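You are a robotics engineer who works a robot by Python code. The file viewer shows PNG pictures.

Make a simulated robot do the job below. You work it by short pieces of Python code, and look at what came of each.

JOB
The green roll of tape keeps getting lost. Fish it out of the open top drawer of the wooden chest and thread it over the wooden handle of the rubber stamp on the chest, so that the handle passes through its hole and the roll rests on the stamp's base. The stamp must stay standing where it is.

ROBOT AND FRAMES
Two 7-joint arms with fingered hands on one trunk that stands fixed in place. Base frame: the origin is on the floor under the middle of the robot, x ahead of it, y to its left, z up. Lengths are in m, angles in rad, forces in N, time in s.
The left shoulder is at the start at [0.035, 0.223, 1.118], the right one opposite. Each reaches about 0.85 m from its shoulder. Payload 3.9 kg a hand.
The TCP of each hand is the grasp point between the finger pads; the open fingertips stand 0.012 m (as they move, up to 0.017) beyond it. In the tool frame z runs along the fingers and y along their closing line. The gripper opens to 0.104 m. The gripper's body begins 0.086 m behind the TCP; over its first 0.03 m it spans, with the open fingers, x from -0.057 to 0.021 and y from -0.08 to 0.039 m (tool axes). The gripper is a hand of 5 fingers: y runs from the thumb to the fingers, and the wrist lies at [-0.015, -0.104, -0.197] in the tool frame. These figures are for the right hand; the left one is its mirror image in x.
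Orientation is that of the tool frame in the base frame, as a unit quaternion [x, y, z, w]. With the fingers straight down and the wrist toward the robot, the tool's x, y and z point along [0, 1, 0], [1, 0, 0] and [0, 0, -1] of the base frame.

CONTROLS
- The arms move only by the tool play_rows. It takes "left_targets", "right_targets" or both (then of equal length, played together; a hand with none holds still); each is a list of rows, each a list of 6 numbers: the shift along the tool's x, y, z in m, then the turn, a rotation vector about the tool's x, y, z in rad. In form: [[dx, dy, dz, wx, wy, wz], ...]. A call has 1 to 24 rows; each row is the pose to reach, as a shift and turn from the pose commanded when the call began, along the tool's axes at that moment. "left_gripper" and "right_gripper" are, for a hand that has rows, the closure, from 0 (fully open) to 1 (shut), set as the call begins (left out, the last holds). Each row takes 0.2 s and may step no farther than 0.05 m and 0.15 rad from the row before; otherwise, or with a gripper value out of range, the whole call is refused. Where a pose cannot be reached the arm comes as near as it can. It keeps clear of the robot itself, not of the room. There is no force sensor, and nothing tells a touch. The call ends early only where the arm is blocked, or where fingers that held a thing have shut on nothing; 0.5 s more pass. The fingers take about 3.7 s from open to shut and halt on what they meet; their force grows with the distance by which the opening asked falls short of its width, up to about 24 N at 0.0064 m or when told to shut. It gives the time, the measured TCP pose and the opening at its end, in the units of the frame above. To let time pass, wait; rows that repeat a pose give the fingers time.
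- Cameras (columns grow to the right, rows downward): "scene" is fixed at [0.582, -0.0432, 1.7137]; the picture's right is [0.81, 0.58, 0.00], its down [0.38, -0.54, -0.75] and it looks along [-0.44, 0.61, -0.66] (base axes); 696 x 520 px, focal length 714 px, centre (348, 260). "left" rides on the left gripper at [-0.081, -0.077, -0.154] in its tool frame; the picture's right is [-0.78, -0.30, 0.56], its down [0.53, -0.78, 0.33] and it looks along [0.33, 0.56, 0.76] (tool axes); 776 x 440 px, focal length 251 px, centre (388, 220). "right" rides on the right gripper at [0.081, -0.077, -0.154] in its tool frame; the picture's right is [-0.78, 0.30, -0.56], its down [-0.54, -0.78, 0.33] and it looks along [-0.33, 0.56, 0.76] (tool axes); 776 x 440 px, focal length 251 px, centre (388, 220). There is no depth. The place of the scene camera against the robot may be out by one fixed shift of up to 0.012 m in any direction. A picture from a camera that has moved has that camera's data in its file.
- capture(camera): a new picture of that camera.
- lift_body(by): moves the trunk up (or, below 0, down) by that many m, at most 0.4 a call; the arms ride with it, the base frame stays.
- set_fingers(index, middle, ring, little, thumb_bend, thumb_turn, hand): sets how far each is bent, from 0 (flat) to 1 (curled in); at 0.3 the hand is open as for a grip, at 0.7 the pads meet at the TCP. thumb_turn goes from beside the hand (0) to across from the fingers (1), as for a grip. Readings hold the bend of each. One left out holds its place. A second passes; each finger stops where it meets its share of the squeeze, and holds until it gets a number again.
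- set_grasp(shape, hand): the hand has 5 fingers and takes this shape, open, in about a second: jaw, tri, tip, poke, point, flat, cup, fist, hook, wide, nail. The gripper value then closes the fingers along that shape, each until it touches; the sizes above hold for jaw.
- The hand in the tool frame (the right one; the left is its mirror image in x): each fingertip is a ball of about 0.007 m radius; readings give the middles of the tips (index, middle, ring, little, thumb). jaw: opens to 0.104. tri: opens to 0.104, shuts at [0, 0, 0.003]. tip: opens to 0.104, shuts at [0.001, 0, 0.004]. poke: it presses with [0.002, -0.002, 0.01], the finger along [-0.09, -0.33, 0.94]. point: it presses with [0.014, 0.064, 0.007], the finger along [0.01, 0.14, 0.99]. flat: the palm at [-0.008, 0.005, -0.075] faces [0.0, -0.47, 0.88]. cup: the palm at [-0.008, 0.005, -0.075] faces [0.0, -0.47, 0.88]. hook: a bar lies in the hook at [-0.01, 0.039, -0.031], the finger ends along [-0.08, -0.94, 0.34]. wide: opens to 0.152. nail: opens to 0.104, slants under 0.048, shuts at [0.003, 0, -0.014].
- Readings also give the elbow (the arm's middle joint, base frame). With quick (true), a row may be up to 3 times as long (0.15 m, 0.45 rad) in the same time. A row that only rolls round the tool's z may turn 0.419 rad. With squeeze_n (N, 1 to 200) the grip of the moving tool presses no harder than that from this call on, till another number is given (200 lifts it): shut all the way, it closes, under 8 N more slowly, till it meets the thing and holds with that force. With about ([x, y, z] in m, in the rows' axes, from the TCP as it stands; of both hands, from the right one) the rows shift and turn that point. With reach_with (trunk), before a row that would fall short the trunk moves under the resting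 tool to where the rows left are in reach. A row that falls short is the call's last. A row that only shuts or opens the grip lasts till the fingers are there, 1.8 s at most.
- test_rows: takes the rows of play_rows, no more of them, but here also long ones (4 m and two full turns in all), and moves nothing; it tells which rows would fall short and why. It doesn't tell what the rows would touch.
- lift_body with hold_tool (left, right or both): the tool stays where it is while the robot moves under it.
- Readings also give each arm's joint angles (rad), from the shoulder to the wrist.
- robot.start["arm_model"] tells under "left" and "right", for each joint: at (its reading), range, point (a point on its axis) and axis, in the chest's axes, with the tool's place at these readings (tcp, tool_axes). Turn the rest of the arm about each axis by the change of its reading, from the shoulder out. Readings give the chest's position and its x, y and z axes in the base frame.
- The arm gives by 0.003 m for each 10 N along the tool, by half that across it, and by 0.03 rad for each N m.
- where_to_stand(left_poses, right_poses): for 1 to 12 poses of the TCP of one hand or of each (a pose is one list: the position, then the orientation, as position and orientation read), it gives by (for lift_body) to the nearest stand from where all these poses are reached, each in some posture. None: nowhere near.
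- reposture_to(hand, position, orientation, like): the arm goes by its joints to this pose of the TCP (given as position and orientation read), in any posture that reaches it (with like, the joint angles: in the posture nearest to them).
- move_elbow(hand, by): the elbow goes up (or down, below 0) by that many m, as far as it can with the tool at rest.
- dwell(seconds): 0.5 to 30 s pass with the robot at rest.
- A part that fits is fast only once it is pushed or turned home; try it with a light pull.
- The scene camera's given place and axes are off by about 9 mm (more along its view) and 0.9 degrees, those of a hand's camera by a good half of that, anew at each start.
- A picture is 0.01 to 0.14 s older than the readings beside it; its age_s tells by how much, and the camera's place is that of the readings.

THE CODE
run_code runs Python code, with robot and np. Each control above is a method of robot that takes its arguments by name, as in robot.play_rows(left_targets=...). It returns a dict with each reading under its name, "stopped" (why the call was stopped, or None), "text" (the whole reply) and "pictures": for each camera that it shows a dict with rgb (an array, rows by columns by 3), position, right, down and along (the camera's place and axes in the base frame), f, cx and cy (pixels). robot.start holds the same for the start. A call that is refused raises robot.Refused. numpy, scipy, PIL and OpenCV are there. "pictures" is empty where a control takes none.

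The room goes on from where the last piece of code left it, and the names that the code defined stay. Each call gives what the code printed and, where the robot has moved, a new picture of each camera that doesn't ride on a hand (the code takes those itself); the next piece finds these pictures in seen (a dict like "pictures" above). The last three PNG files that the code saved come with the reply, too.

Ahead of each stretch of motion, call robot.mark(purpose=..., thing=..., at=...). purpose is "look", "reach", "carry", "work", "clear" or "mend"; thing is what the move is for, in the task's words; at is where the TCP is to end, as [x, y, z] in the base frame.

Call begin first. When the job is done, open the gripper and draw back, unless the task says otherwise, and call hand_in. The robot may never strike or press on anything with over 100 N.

Request:
begin()

```text
The code runs in /workdir/runs/start0.
clock: 0.0
left_position: [0.3418, 0.4929, 1.2355]
left_orientation: [0.707, 0.707, -0.001, 0.001]
left_opening: 0.1035
left_shape: jaw
left_bend: [0.3, 0.3, 0.3, 0.3, 0.3, 0.97]
left_fingertips: [[-0.0057, 0.0588, 0.0031], [0.0116, 0.0595, 0.0031], [0.0282, 0.0603, -0.0001], [0.0431, 0.057, -0.0189], [-0.0004, -0.0596, 0.0027]]
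left_joint angles: [0.456, 1.913, 0.365, 1.595, 1.899, -1.63, 0.143]
left_elbow: [0.0113, 0.5283, 1.2318]
right_position: [0.3643, 0.0598, 1.2251]
right_orientation: [0.707, 0.707, 0.0, 0.0]
right_opening: 0.1038
right_shape: jaw
right_bend: [0.3, 0.3, 0.3, 0.3, 0.3, 0.97]
right_fingertips: [[0.0065, 0.0575, 0.0031], [-0.0112, 0.0589, 0.0044], [-0.028, 0.0592, 0.0], [-0.043, 0.0578, -0.02], [-0.0002, -0.0585, 0.002]]
right_joint angles: [2.443, 0.15, -1.393, 1.625, -1.419, 1.759, -1.639]
right_elbow: [0.2662, -0.2531, 1.3521]
trunk travel left (down, up): [-0.236, 0.155]
chest position: [-0.004, 0.0034, 1.1207]
chest axes: [[0.9962, -0.0002, -0.0872], [0.0, 1.0, -0.0024], [0.0872, 0.0023, 0.9962]]
at 0 s; pictures: scene
```

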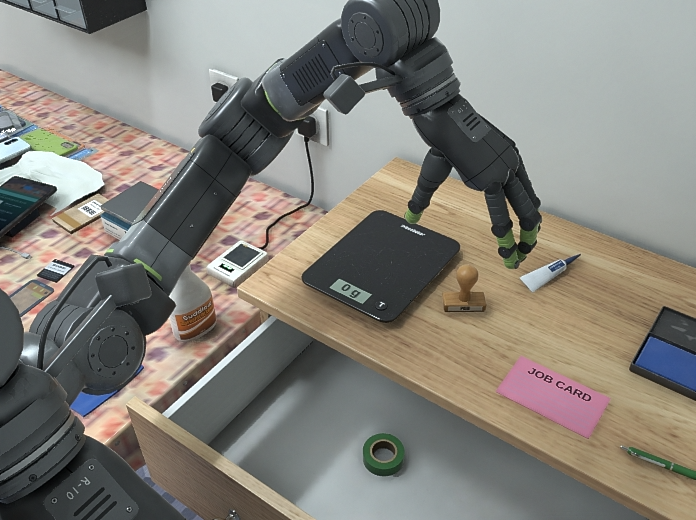

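```python
from PIL import Image
import json
print(robot.start.keys())
print(robot.start['arm_model'])
P={}
for c in ['scene','left','right']:
    r=robot.capture(camera=c)
    p=r['pictures'][c];P[c]=p
    print(c,{k:v for k,v in p.items() if k!='rgb'})
    im=Image.fromarray(p['rgb']); im=im.resize((im.width*2,im.height*2),Image.LANCZOS); im.save(f'{c}0.png')
print(r['text'])
```

```text
dict_keys(['stopped', 'text', 'clock', 'left_position', 'left_orientation', 'left_opening', 'left_shape', 'left_bend', 'left_fingertips', 'left_joint angles', 'left_elbow', 'right_position', 'right_orientation', 'right_opening', 'right_shape', 'right_bend', 'right_fingertips', 'right_joint angles', 'right_elbow', 'trunk travel left (down, up)', 'chest position', 'chest axes', 'pictures', 'arm_model'])
{'left': {'at': [0.45553, 1.91218, 0.36408, 1.59541, 1.89979, -1.62979, 0.14277], 'range': [[-1.15192, 2.96706], [-0.40143, 2.56563], [-2.56563, 2.56563], [0.03491, 2.51327], [-2.86234, 2.86234], [-2.00713, 2.00713], [-3.00197, 3.00197]], 'point': [[0.0399, 0.1509, 0.001], [0.0399, 0.2204, 0.0011], [0.0254, 0.313, 0.0309], [0.0055, 0.5265, 0.1146], [0.0701, 0.5313, 0.1892], [0.213, 0.5017, 0.334], [0.2498, 0.5019, 0.2931]], 'axis': [[0.0002, -1.0, -0.0023], [0.898, -0.0008, 0.4399], [0.1475, -0.9416, -0.3028], [0.7071, 0.3144, -0.6334], [-0.695, 0.1439, -0.7045], [-0.1051, -0.9896, -0.0985], [-0.6691, -0.0029, 0.7431]], 'slides': [False, False, False, False, False, False, False], 'tcp': [0.3343, 0.4874, 0.1466], 'tool_axes': [[-0.0007, 1.0, 0.0033], [0.9962, 0.0004, 0.0872], [0.0872, 0.0034, -0.9962]]}, 'right': {'at': [2.44381, 0.15027, -1.39225, 1.6249, -1.41825, 1.75842, -1.63921], 'range': [[-1.15192, 2.96706], [-0.40143, 2.56563], [-2.56563, 2.56563], [0.03491, 2.51327], [-2.86234, 2.86234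], [-2.00713, 2.00713], [-3.00197, 3.00197]], 'point': [[0.04, -0.1562, 0.0002], [0.04, -0.2257, 0.0001], [0.1025, -0.2406, 0.0745], [0.2473, -0.2558, 0.2527], [0.2526, -0.1631, 0.2863], [0.237, 0.0383, 0.325], [0.2738, 0.0385, 0.2841]], 'axis': [[0.0002, -1.0, -0.0023], [0.7662, 0.0017, -0.6425], [0.6353, -0.1514, 0.7572], [-0.7711, -0.1773, 0.6115], [-0.0759, 0.9792, 0.1881], [-0.742, 0.0705, -0.6667], [0.6686, 0.0041, -0.7436]], 'slides': [False, False, False, False, False, False, False], 'tcp': [0.3581, 0.0543, 0.1376], 'tool_axes': [[-0.0012, 1.0, 0.0045], [0.9963, 0.0008, 0.0864], [0.0864, 0.0046, -0.9963]]}}
scene {'position': array([ 0.582 , -0.0432,  1.7137]), 'right': array([0.814 , 0.5808, 0.    ]), 'down': array([ 0.3837, -0.5378, -0.7507]), 'along': array([-0.436 ,  0.6111, -0.6606]), 'f': 714.3, 'cx': 348.0, 'cy': 260.0, 'age_s': 0.016}
left {'position': array([0.2647, 0.4116, 1.3886]), 'right': array([-0.2965, -0.7775, -0.5545]), 'down': array([-0.7773,  0.5339, -0.3327]), 'along': array([ 0.5547,  0.3324, -0.7627]), 'f': 251.1, 'cx': 388.0, 'cy': 220.0, 'age_s': 0.04}
right {'position': array([0.2855, 0.1426, 1.3811]), 'right': array([ 0.2979, -0.7749,  0.5575]), 'down': array([-0.7766, -0.5363, -0.3305]), 'along': array([ 0.5551, -0.3346, -0.7616]), 'f': 251.1, 'cx': 388.0, 'cy': 220.0, 'age_s': 0.019}
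taken
at 0 s; pictures: scene0.png, left0.png, right0.png
```

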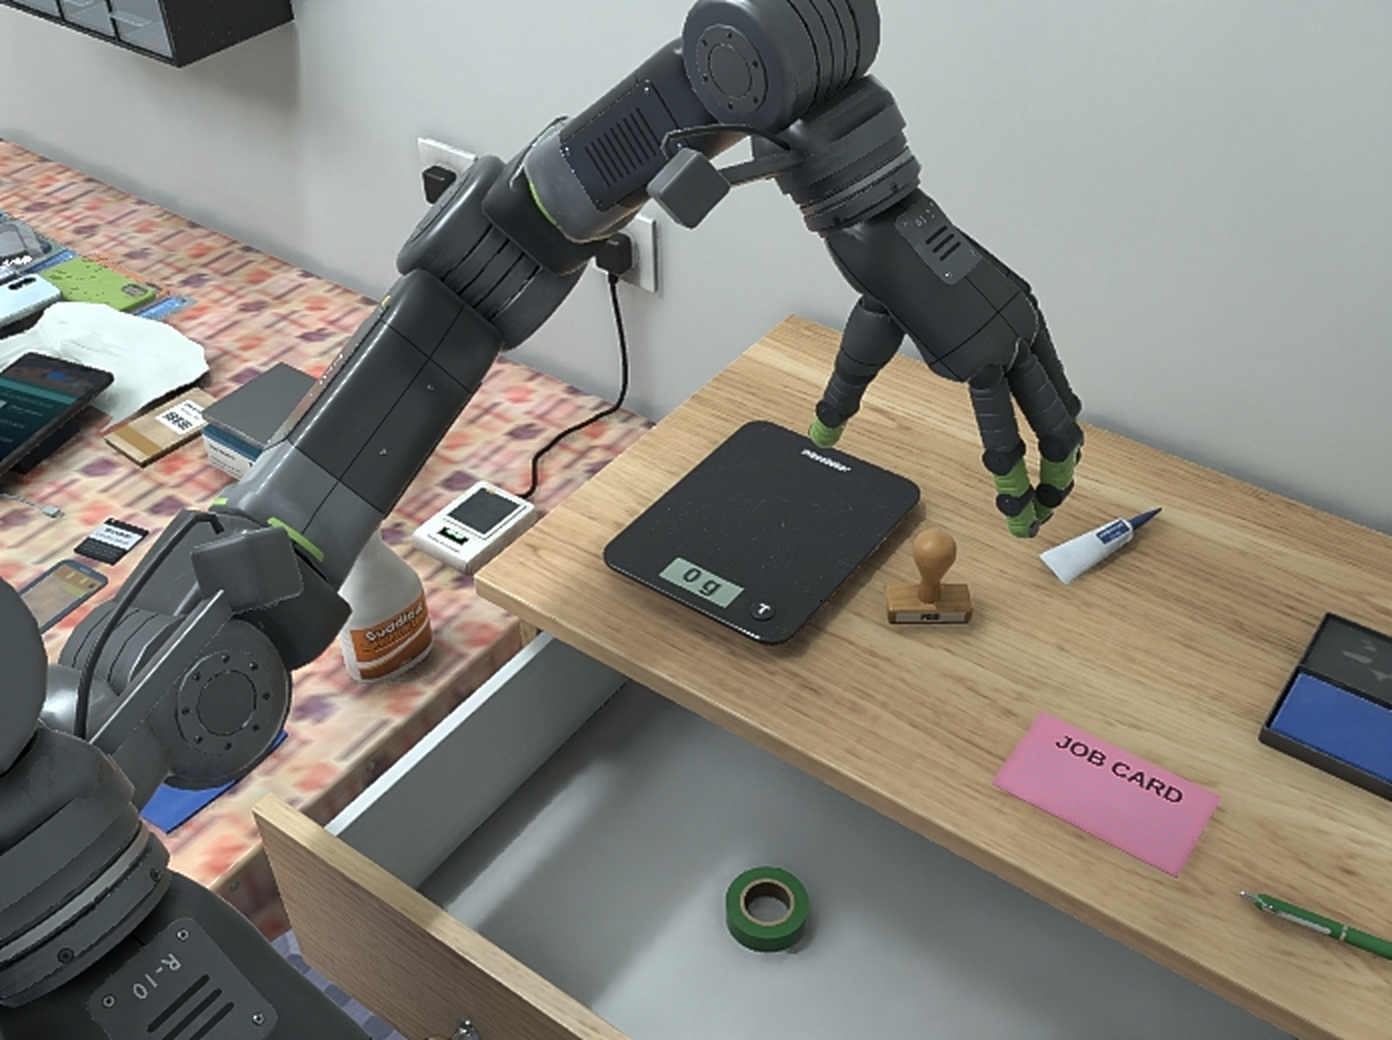

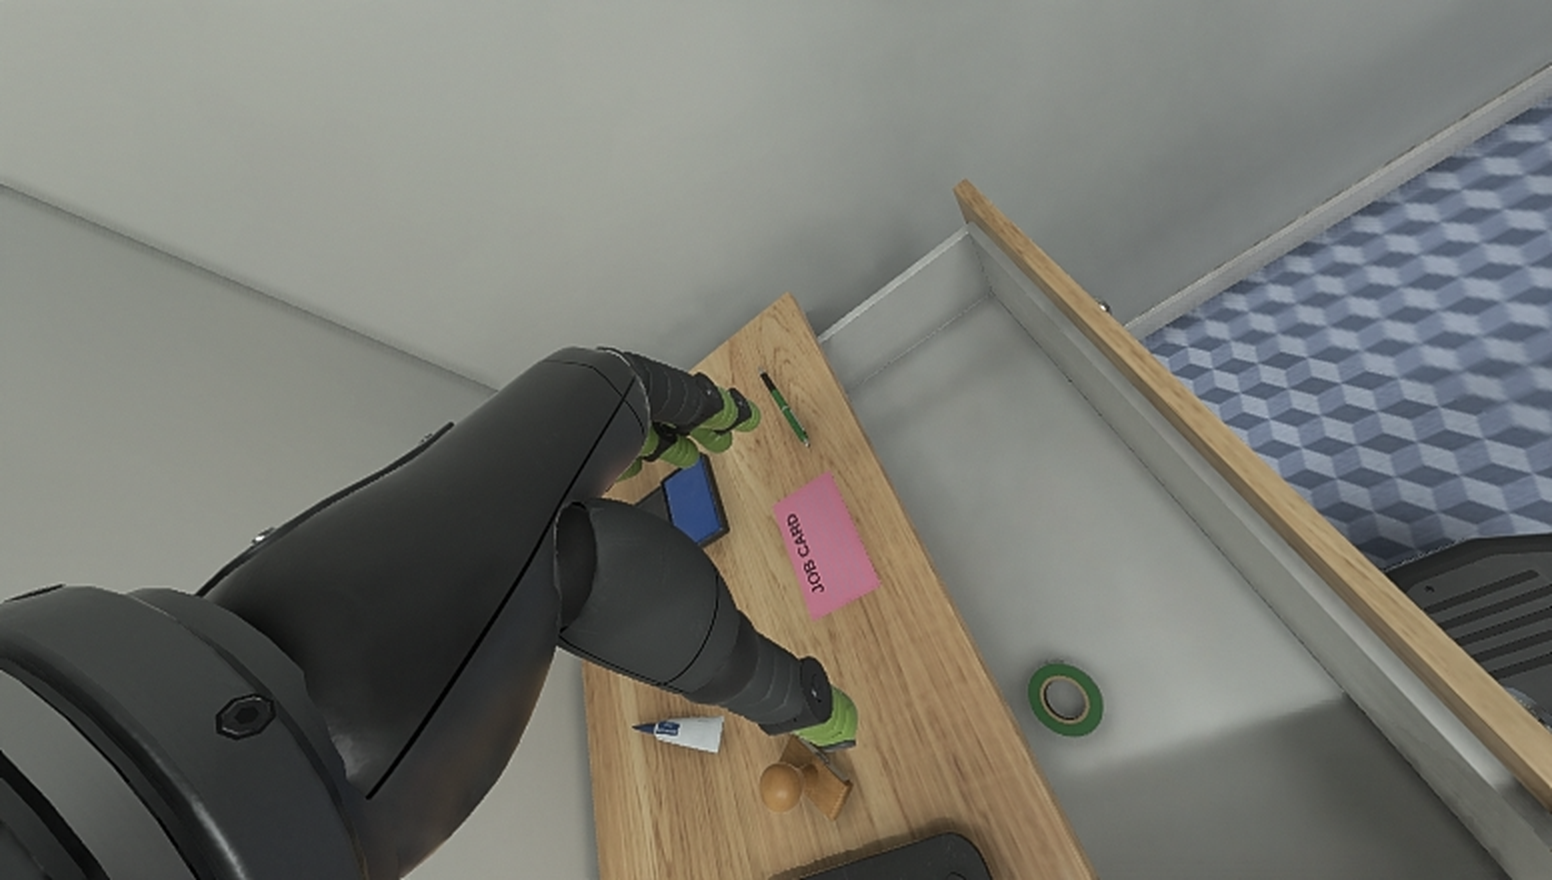

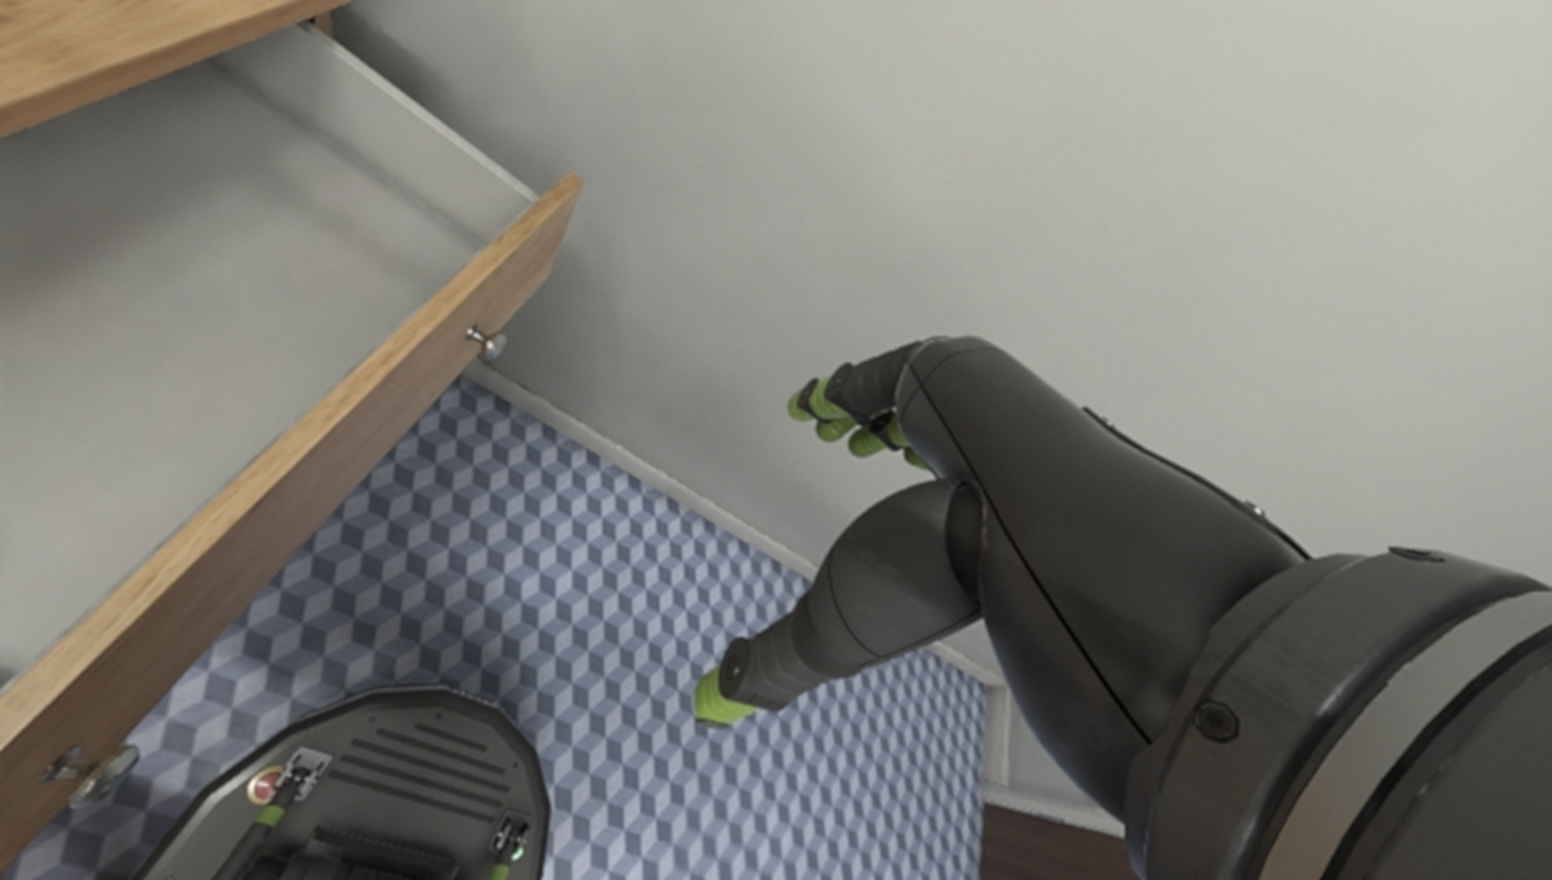

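```python
import cv2
from PIL import ImageDraw
from scipy.spatial.transform import Rotation as Rot
def crop(p,u0,v0,u1,v1,s,name=None,step=10):
    im=Image.fromarray(p['rgb'][v0:v1,u0:u1]).resize(((u1-u0)*s,(v1-v0)*s),Image.BICUBIC)
    d=ImageDraw.Draw(im)
    for u in range((u0//step+1)*step,u1,step):
        x=(u-u0)*s; d.line([x,0,x,8],fill='red'); d.text((x+2,8),str(u),fill='red')
        for v in range((v0//step+1)*step,v1,step):
            y=(v-v0)*s; d.rectangle([x-1,y-1,x,y],fill='red')
    for v in range((v0//step+1)*step,v1,step):
        y=(v-v0)*s; d.line([0,y,8,y],fill='red'); d.text((10,y-5),str(v),fill='red')
    if name: im.save(name)
    return im
def side(ims,name):
    W=sum(i.width for i in ims);H=max(i.height for i in ims)
    o=Image.new('RGB',(W,H));x=0
    for i in ims:o.paste(i,(x,0));x+=i.width
    o.save(name)
def ray(p,u,v):
    d=np.array(p['along'])+np.array(p['right'])*(u-p['cx'])/p['f']+np.array(p['down'])*(v-p['cy'])/p['f']
    return np.array(p['position']),d/np.linalg.norm(d)
def proj(p,X):
    d=np.array(X)-p['position']; z=d@p['along']
    return np.stack([p['cx']+p['f']*(d@p['right'])/z,p['cy']+p['f']*(d@p['down'])/z],-1)
def tri(obs):
    A=np.zeros((3,3));b=np.zeros(3);rs=[]
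    for p,u,v in obs:
        o,d=ray(p,u,v);M=np.eye(3)-np.outer(d,d);A+=M;b+=M@o;rs.append((o,M))
    X=np.linalg.solve(A,b)
    return X,[float(np.linalg.norm(M@(X-o))) for o,M in rs]
def onz(p,u,v,z):
    o,d=ray(p,u,v);return o+d*(z-o[2])/d[2]
np.set_printoptions(precision=4,suppress=True)
side([crop(P['scene'],350,420,420,490,10),crop(P['left'],500,315,570,385,10)],'a.png')
side([crop(P['scene'],430,255,500,325,10),crop(P['left'],368,355,438,425,10)],'b.png')
S,L,Rr=P['scene'],P['left'],P['right']
for n,a,b in [('roll',(767,900),(1065,699)),('knob',(934,551),(781,787)),('card1',(1040,711),(815,620)),('card2',(1220,795),(773,504)),('card3',(1178,875),(832,473)),('card4',(994,783),(881,584)),('glue tip',(1162,508),(633,728)),('pen tip',(1241,893),(809,447))]:
    print(n,*tri([(S,a[0]/2,a[1]/2),(L,b[0]/2,b[1]/2)]))
```

```text
roll [0.2604 0.492  0.7819] [0.004755679841735272, 0.004755679841735434]
knob [0.2726 0.6862 0.9996] [0.004163075675806668, 0.004163075675806851]
card1 [0.3893 0.6386 0.9439] [0.004501355225744439, 0.0045013552257445796]
card2 [0.52   0.6389 0.9463] [0.003892911179519352, 0.00389291117951934]
card3 [0.5189 0.5656 0.9397] [0.005885992759525558, 0.005885992759525778]
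card4 [0.3912 0.5628 0.9436] [0.004474053139334619, 0.004474053139334441]
glue tip [0.3759 0.9055 0.9374] [0.004229327962099548, 0.004229327962099639]
pen tip [0.5577 0.5745 0.9441] [0.0036556961229102323, 0.0036556961229103134]
at 0 s; pictures: a.png, b.png
```

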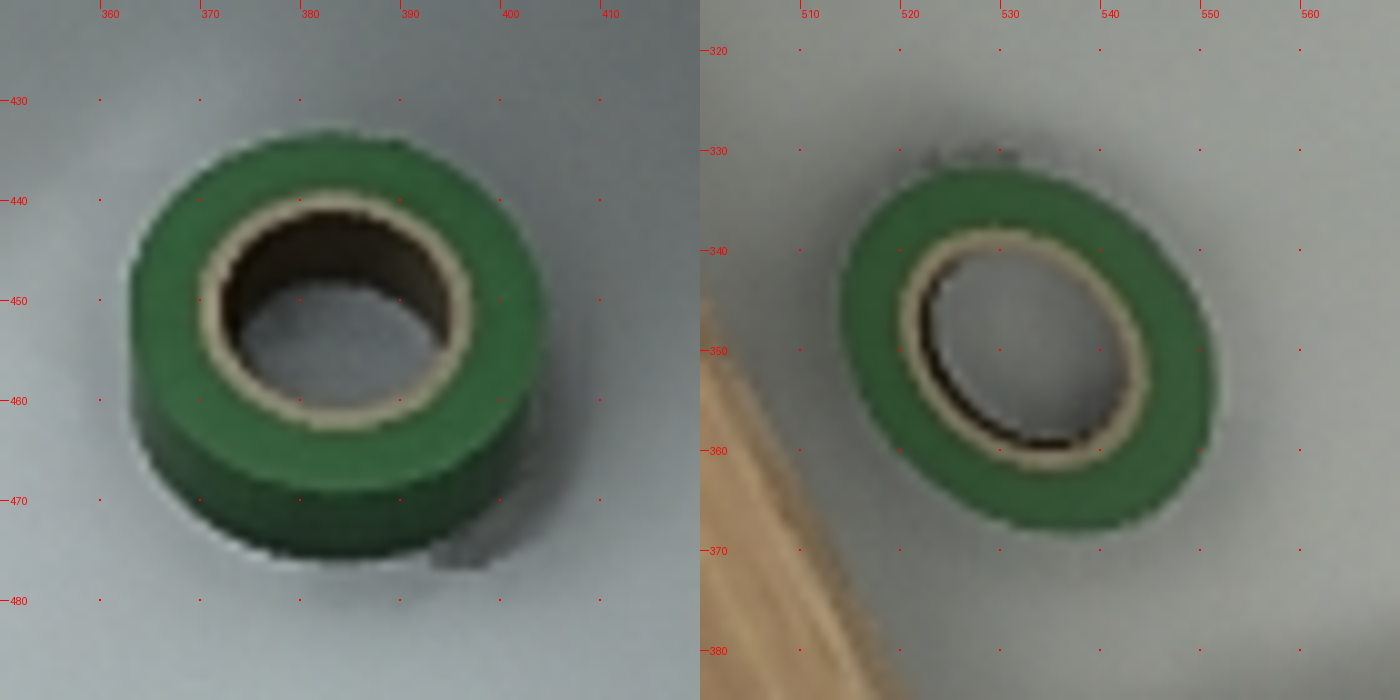

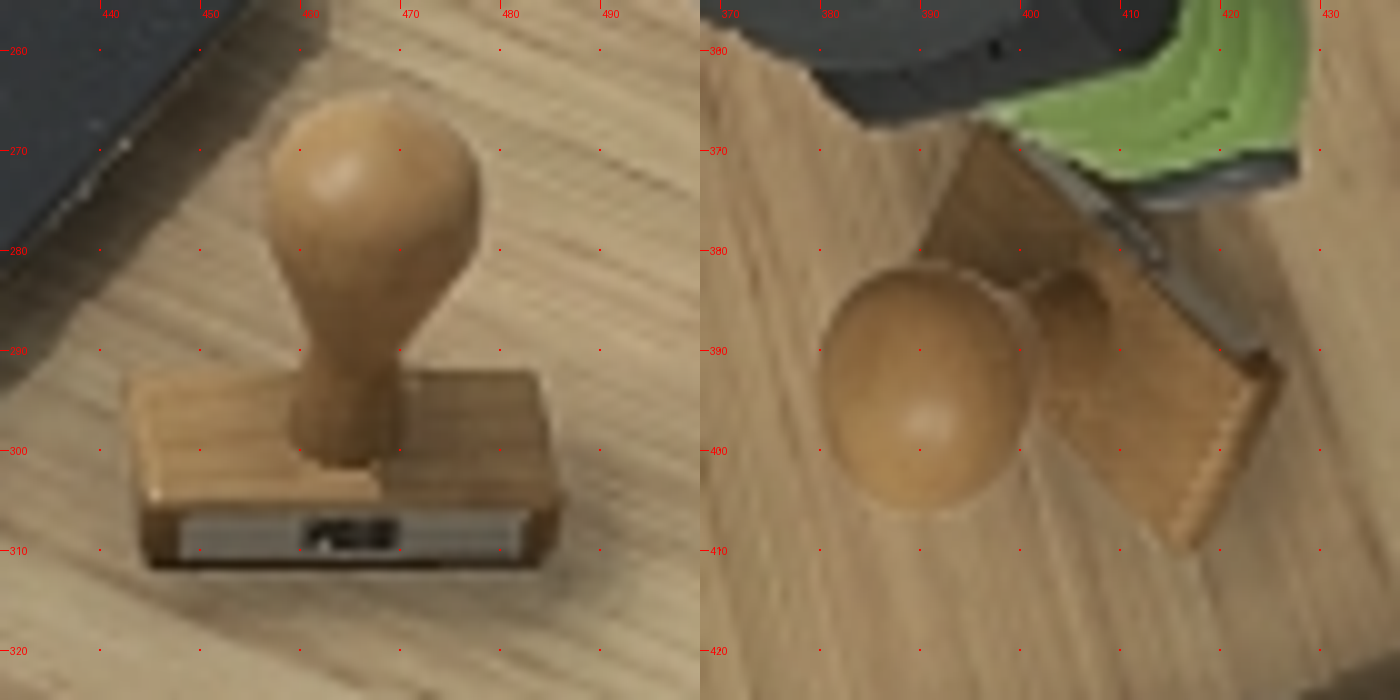

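```python
zt=0.943
for n,p,u,v,z in [('top corner L',S,476/2,574/2,zt),('top edge',S,1391/2,1020/2,zt),('top back L',S,793/2,314/2,zt),('top corner R',L,789/2,292/2,zt),('top edge',L,1090/2,878/2,zt)]:
    print(n,onz(p,u,v,z))
print('top corner R',*tri([(L,789/2,292/2),(Rr,352/2,-15/2)]))
print('front top R',*tri([(L,966/2,179/2),(Rr,582/2,180/2)]))
print('knob R',*tri([(L,1105/2,308/2),(Rr,493/2,346/2)]))
for z in [0.9,0.91,0.92]:
    print(z,onz(S,270/2,793/2,z),onz(S,254/2,808/2,z),onz(S,628/2,1039/2,z),onz(L,966/2,179/2,z),onz(L,1551/2,740/2,z),onz(Rr,582/2,180/2,z),onz(Rr,0,748/2,z))
def Ryaw(psi):
    R0=np.array([[0,1,0],[1,0,0],[0,0,-1.]]).T
    return Rot.from_euler('z',psi,degrees=True).as_matrix()@R0
st=robot.start
def pose(r): return np.array(r['left_position']),Rot.from_quat(r['left_orientation']).as_matrix()
def rows_to(p0,R0,poses):
    return [list(map(float,np.r_[R0.T@(np.array(p)-p0),Rot.from_matrix(R0.T@R).as_rotvec()])) for p,R in poses]
p0,R0=pose(st)
for psi in [10,25,45,70]:
    R=Ryaw(psi)
    t=robot.test_rows(left_targets=rows_to(p0,R0,[([0.29,0.44,1.05],R),([0.27,0.44,0.88],R),([0.26,0.49,0.82],R),([0.26,0.49,0.775],R),([0.27,0.44,0.88],R),([0.27,0.46,1.05],R),([0.272,0.686,1.05],R),([0.272,0.686,0.97],R)]))
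    print(psi,t['text'])
print(t.keys())
tips=np.array(st['left_fingertips'])@R0.T+p0
print(proj(S,tips),proj(L,tips))
def overlay(p,pts,box,s,name=None,r=None):
    im=crop(p,*box,s);d=ImageDraw.Draw(im)
    for X in pts:
        u,v=proj(p,X);x=(u-box[0])*s;y=(v-box[1])*s
        rr=2 if r is None else r*p['f']/((X-p['position'])@p['along'])*s
        d.ellipse([x-rr,y-rr,x+rr,y+rr],outline='yellow')
    if name: im.save(name)
    return im
overlay(S,tips,(390,180,560,280),8,'a.png',0.007)
overlay(L,tips,(290,170,450,390),5,'b.png',0.007)
```

```text
top corner L [-0.0297  0.5176  0.943 ]
top edge [0.6607 0.5456 0.943 ]
top back L [-0.0264  0.9727  0.943 ]
top corner R [0.774  0.5133 0.943 ]
top edge [0.1664 0.5109 0.943 ]
top corner R [0.7448 0.5078 0.9622] [0.004788789324146453, 0.004788789324146476]
front top R [0.7469 0.2758 0.9364] [0.002328316799391754, 0.0023283167993915677]
knob R [0.5594 0.2476 0.8531] [0.0030595448178952537, 0.0030595448178953617]
0.9 [-0.0307  0.296   0.9   ] [-0.0298  0.2805  0.9   ] [0.2896 0.2951 0.9   ] [0.782  0.2654 0.9   ] [0.166  0.2641 0.9   ] [0.7882 0.2873 0.9   ] [0.185  0.2833 0.9   ]
0.91 [-0.0231  0.2918  0.91  ] [-0.0223  0.2765  0.91  ] [0.2932 0.291  0.91  ] [0.7714 0.2684 0.91  ] [0.168  0.2671 0.91  ] [0.7778 0.2843 0.91  ] [0.1871 0.2804 0.91  ]
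0.92 [-0.0156  0.2876  0.92  ] [-0.0148  0.2725  0.92  ] [0.2968 0.2868 0.92  ] [0.7608 0.2714 0.92  ] [0.17   0.2702 0.92  ] [0.7673 0.2813 0.92  ] [0.1891 0.2774 0.92  ]
10 every row is in reach
left fingertips at the last pose, as now bent (base frame): [[0.329, 0.69, 0.968], [0.327, 0.707, 0.967], [0.325, 0.724, 0.971], [0.32, 0.738, 0.99], [0.213, 0.675, 0.969]]
25 left hand would fall short: row 2, 5 (row 2: joint 4 at its end (1 is at the shoulder); short by 0.054 m and 0.0 rad; another posture of the arm reaches the last pose; with reach_with the robot looks for a place from which the rows are in reach)
left fingertips at the last pose, as now bent (base frame): [[0.326, 0.705, 0.968], [0.32, 0.721, 0.967], [0.314, 0.736, 0.971], [0.305, 0.749, 0.99], [0.218, 0.661, 0.969]]
45 left hand would fall short: row 2, 3, 5, 6 (row 2: joint 4 at its end (1 is at the shoulder); short by 0.107 m and 0.0 rad; another posture of the arm reaches the last pose; with reach_with the robot looks for a place from which the rows are in reach)
left fingertips at the last pose, as now bent (base frame): [[0.316, 0.723, 0.968], [0.305, 0.735, 0.967], [0.294, 0.748, 0.971], [0.281, 0.756, 0.99], [0.229, 0.644, 0.969]]
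70 left hand would fall short: row 2, 5, 6 (row 2: joint 4 at its end (1 is at the shoulder); short by 0.084 m and 0.0 rad; another posture of the arm reaches the last pose; with reach_with the robot looks for a place from which the rows are in reach)
left fingertips at the last pose, as now bent (base frame): [[0.297, 0.738, 0.968], [0.281, 0.745, 0.967], [0.265, 0.752, 0.971], [0.25, 0.754, 0.99], [0.251, 0.63, 0.969]]
dict_keys(['stopped', 'text', 'left hand would fall short', 'left fingertips at the last pose, as now bent (base frame)', 'pictures'])
[[506.8684 266.3909]
 [515.0002 257.5133]
 [523.2077 246.9167]
 [529.45   224.2263]
 [409.7778 221.2188]] [[373.7518 204.7778]
 [358.9836 214.8782]
 [343.1232 222.8362]
 [316.6042 227.9387]
 [417.578  351.5408]]
at 0 s; pictures: scene, a.png, b.png
```

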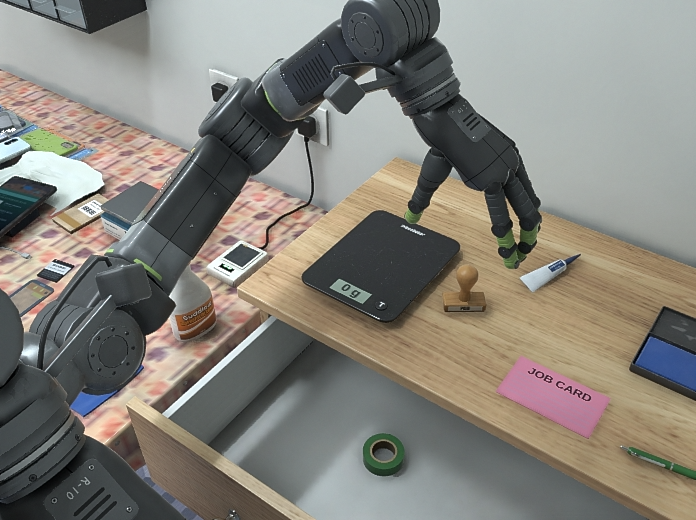

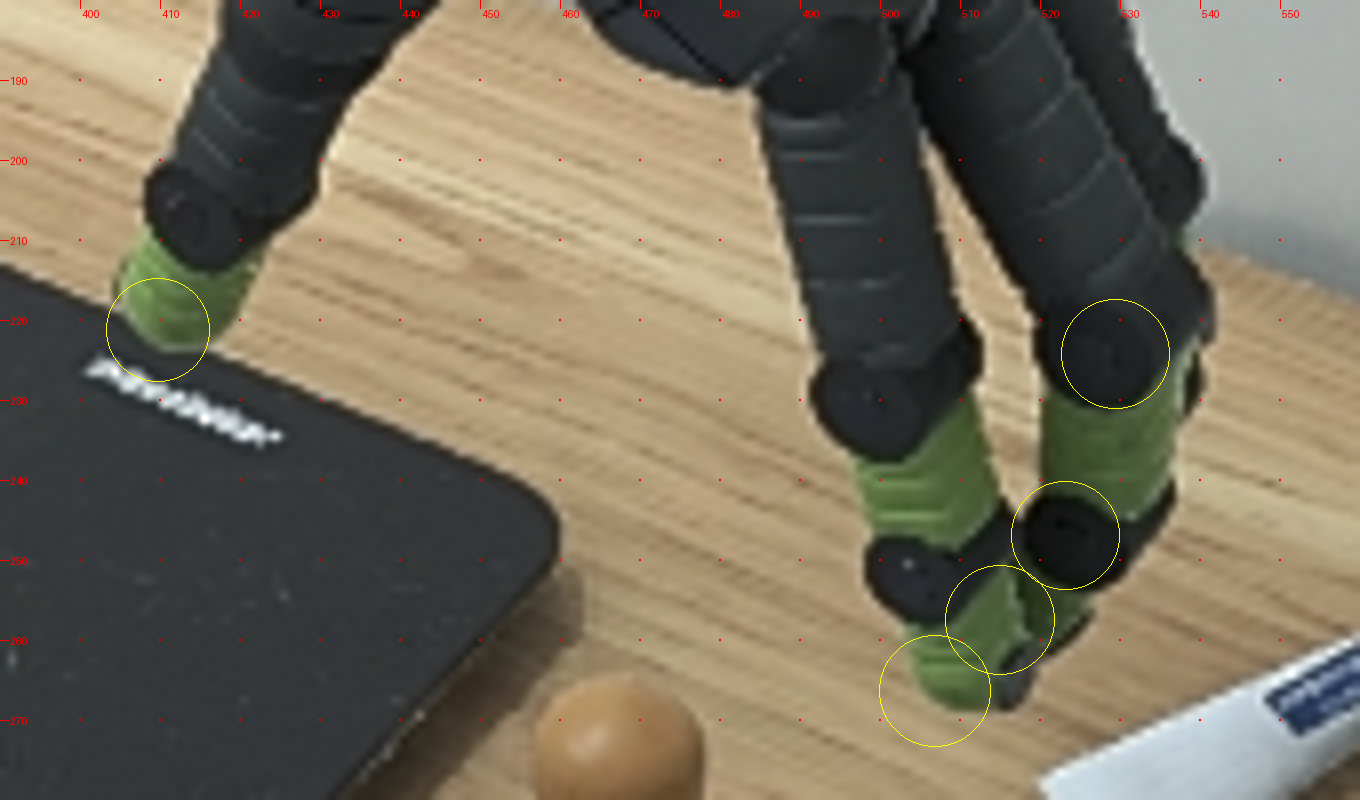

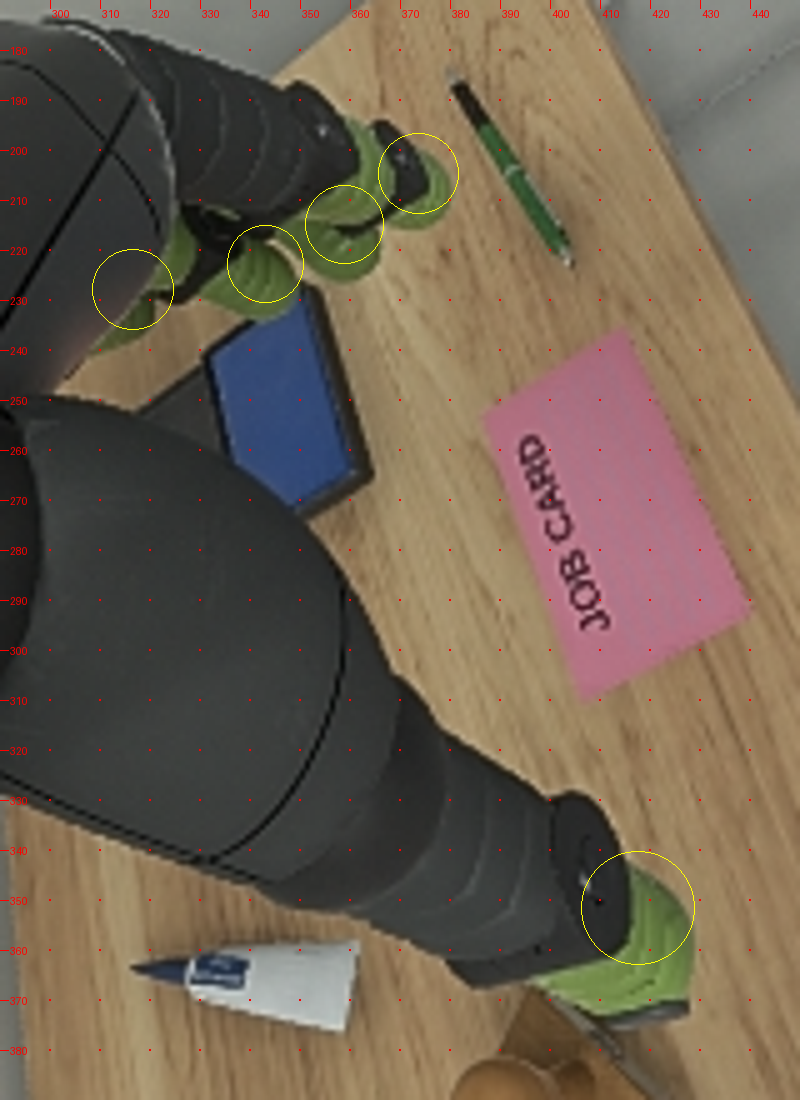

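```python
from scipy.interpolate import CubicSpline, PchipInterpolator
print(st['left_orientation'],st['left_position'])
for psi in [60,70,80]:
    R=Ryaw(psi)
    W=[([0.35,0.45,1.13],Ryaw(psi*.4)),([0.35,0.42,1.02],Ryaw(psi*.8)),([0.34,0.42,0.93],R),([0.31,0.44,0.86],R),([0.27,0.48,0.815],R),([0.265,0.488,0.78],R),([0.27,0.48,0.815],R),([0.31,0.44,0.86],R),([0.33,0.43,0.93],R),([0.33,0.44,1.0],R),([0.31,0.54,1.08],Ryaw(45)),([0.272,0.686,1.08],Ryaw(25)),([0.272,0.686,0.98],Ryaw(25))]
    t=robot.test_rows(left_targets=rows_to(p0,R0,W));print(psi,t['text'])
am=st['arm_model']['left']
def fk(r):
    q=np.array(r['left_joint angles'])-np.array(am['at'])
    T=np.eye(4);pts=[]
    for i in range(7):
        a=np.array(am['axis'][i]);a=a/np.linalg.norm(a);c=np.array(am['point'][i])
        pts.append(T[:3,:3]@c+T[:3,3])
        M=np.eye(4);M[:3,:3]=Rot.from_rotvec(a*q[i]).as_matrix();M[:3,3]=c-M[:3,:3]@c
        T=T@M
    pts.append(T[:3,:3]@np.array(am['tcp'])+T[:3,3])
    return np.array(pts)@np.array(r['chest axes'])+np.array(r['chest position'])
print(fk(st))
```

```text
[0.707, 0.707, -0.001, 0.001] [0.3418, 0.4929, 1.2355]
60 every row is in reach
left fingertips at the last pose, as now bent (base frame): [[0.326, 0.705, 0.978], [0.32, 0.721, 0.977], [0.314, 0.736, 0.981], [0.305, 0.749, 1.0], [0.218, 0.661, 0.979]]
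70 every row is in reach
left fingertips at the last pose, as now bent (base frame): [[0.326, 0.705, 0.978], [0.32, 0.721, 0.977], [0.314, 0.736, 0.981], [0.305, 0.749, 1.0], [0.218, 0.661, 0.979]]
80 every row is in reach
left fingertips at the last pose, as now bent (base frame): [[0.326, 0.705, 0.978], [0.32, 0.721, 0.977], [0.314, 0.736, 0.981], [0.305, 0.749, 1.0], [0.218, 0.661, 0.979]]
[[0.0358 0.1543 1.1179]
 [0.0358 0.2238 1.1178]
 [0.024  0.3164 1.1486]
 [0.0113 0.5301 1.2334]
 [0.0821 0.535  1.3021]
 [0.2369 0.5057 1.4342]
 [0.27   0.5058 1.3903]
 [0.3417 0.4912 1.2371]]
at 0 s; pictures: scene
```

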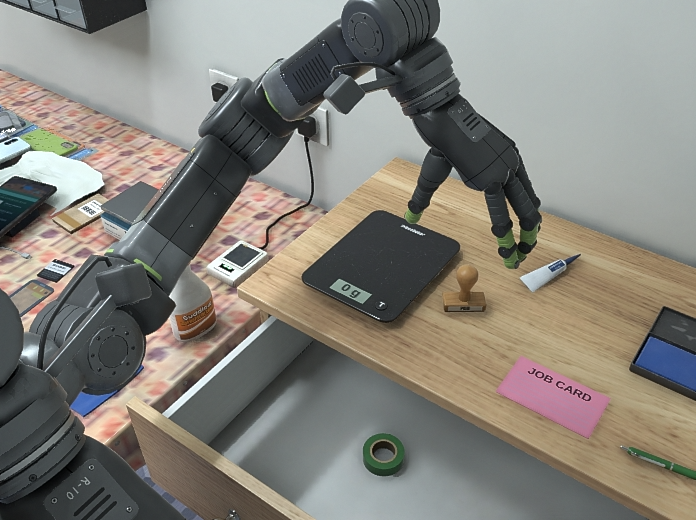

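```python
cmd={'p':p0.copy(),'R':R0.copy(),'psi':0.0}
V=[dict(L=L,S=S,r=st)]
def path(W,n,ease=True):
    pts=np.array([np.r_[cmd['p'],cmd['psi']]]+[np.r_[w] for w in W],float)
    d=np.sqrt((np.diff(pts[:,:3],axis=0)**2).sum(1)+(np.radians(np.diff(pts[:,3]))*0.15)**2)
    s=np.r_[0,np.cumsum(d)];s/=s[-1]
    f=PchipInterpolator(s,pts)
    t=np.arange(1,n+1)/n
    u=0.5-0.5*np.cos(np.pi*t) if ease else t
    return f(u)
def go(W,n,test=False,**kw):
    Q=path(W,n)
    rows=rows_to(cmd['p'],cmd['R'],[(q[:3],Ryaw(q[3])) for q in Q])
    t=robot.test_rows(left_targets=rows)
    if test or 'every row' not in t['text']:
        print(t['text']);return None
    r=robot.play_rows(left_targets=rows,**kw)
    cmd.update(p=Q[-1,:3].copy(),R=Ryaw(Q[-1,3]),psi=Q[-1,3])
    show(r);return r
def show(r):
    print('stopped',r['stopped'])
    print('\n'.join(l for l in r['text'].split('\n') if not l.startswith('right')))
def snap(r):
    l=robot.capture(camera='left')['pictures']['left'];s=robot.capture(camera='scene')['pictures']['scene']
    V.append(dict(L=l,S=s,r=r))
    im=Image.fromarray(l['rgb']);im.resize((im.width*2,im.height*2),Image.LANCZOS).save('l.png')
    print({k:v for k,v in l.items() if k!='rgb'})
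robot.mark(purpose='reach',thing='green roll of tape',at=[0.262,0.488,0.785])
r=go([[0.35,0.44,1.14,22],[0.345,0.405,1.01,52]],12)
snap(r)
```

```text
stopped None
clock: 3.6
left_position: [0.3444, 0.4041, 1.0104]
left_orientation: [0.325, 0.946, 0.0, 0.0]
left_opening: 0.1037
left_shape: jaw
left_bend: [0.3, 0.3, 0.3, 0.3, 0.3, 0.97]
left_fingertips: [[-0.0057, 0.0588, 0.0031], [0.0116, 0.0595, 0.0031], [0.0282, 0.0603, -0.0001], [0.0431, 0.057, -0.0189], [-0.0004, -0.0596, 0.0027]]
left_joint angles: [0.173, 1.871, 0.15, 2.384, 1.306, -1.613, 1.724]
left_elbow: [0.0459, 0.5357, 1.2196]
left joints allow a turn about the tool's z of: [2.967, -1.745]
trunk travel left (down, up): [-0.236, 0.155]
chest position: [-0.0039, 0.003, 1.1207]
chest axes: [[0.9962, -0.0002, -0.0874], [0.0, 1.0, -0.0019], [0.0874, 0.0019, 0.9962]]
{'position': array([0.3614, 0.294 , 1.1632]), 'right': array([ 0.4289, -0.7108, -0.5575]), 'down': array([-0.8998, -0.2813, -0.3335]), 'along': array([ 0.0801,  0.6447, -0.7603]), 'f': 251.1, 'cx': 388.0, 'cy': 220.0, 'age_s': 0.02}
at 4 s; pictures: scene, l.png
```

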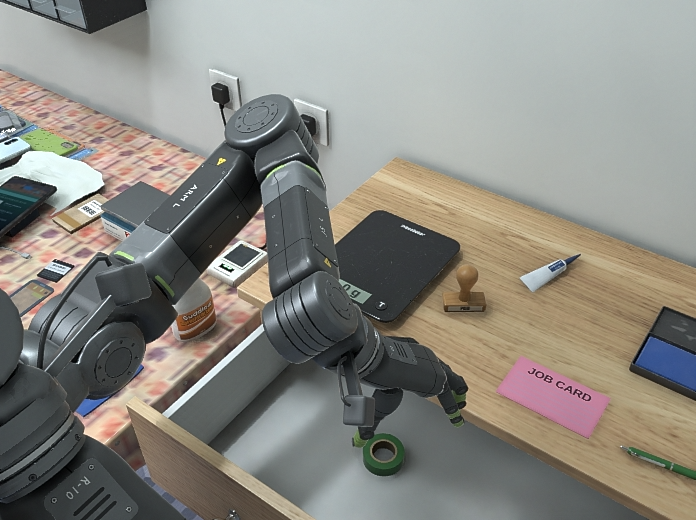

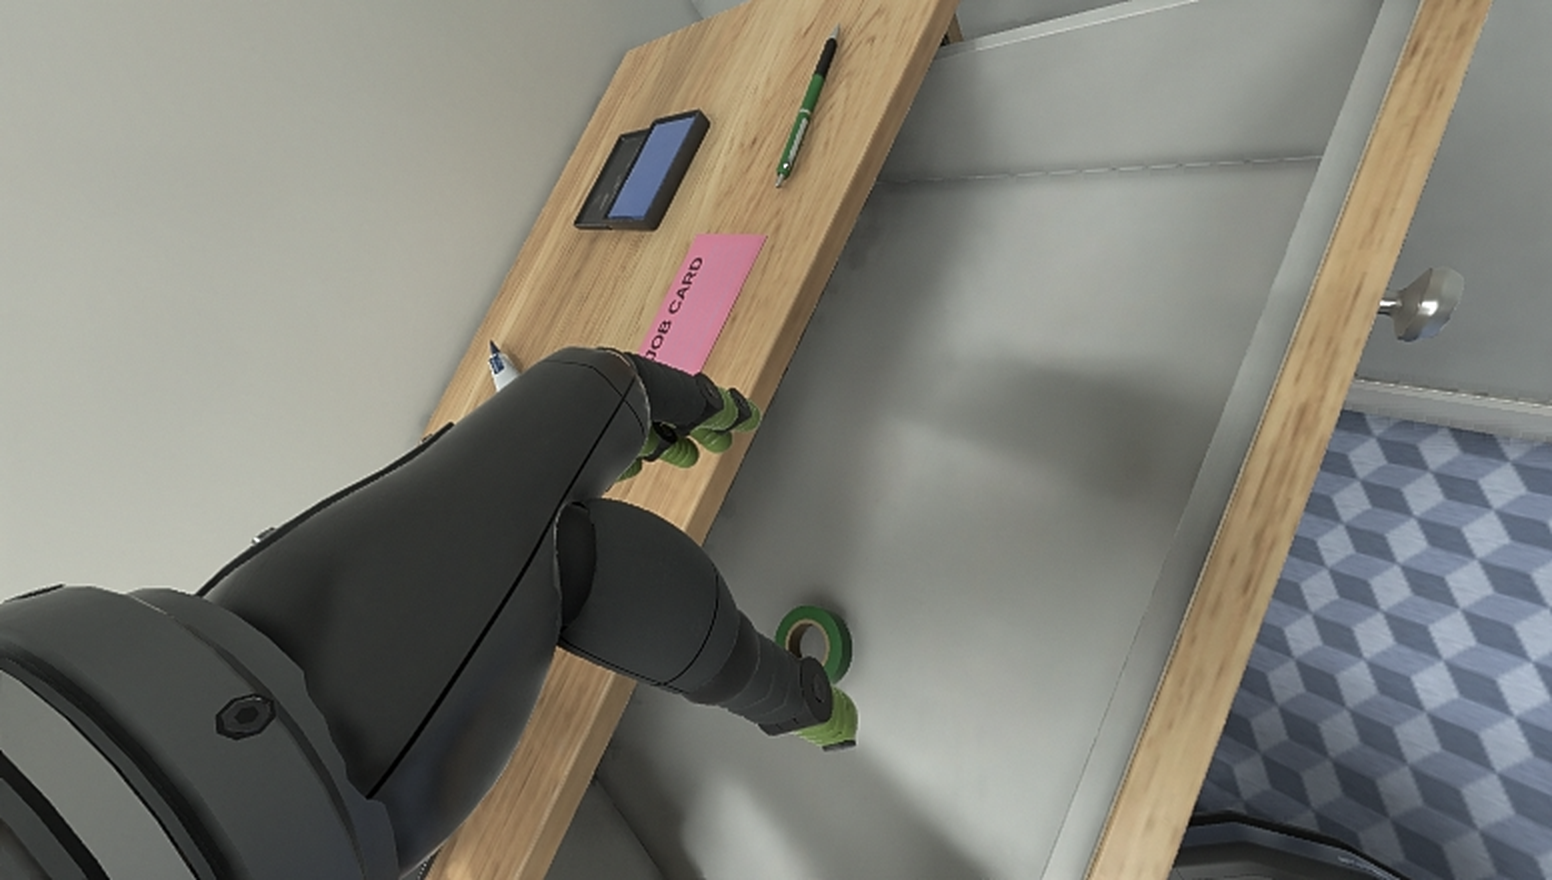

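```python
side([crop(V[0]['L'],305,170,450,385,5),crop(V[1]['L'],235,5,430,205,5)],'a.png')
crop(V[1]['S'],485,245,696,480,5,'b.png')
```

```text
at 4 s; pictures: a.png, b.png
```

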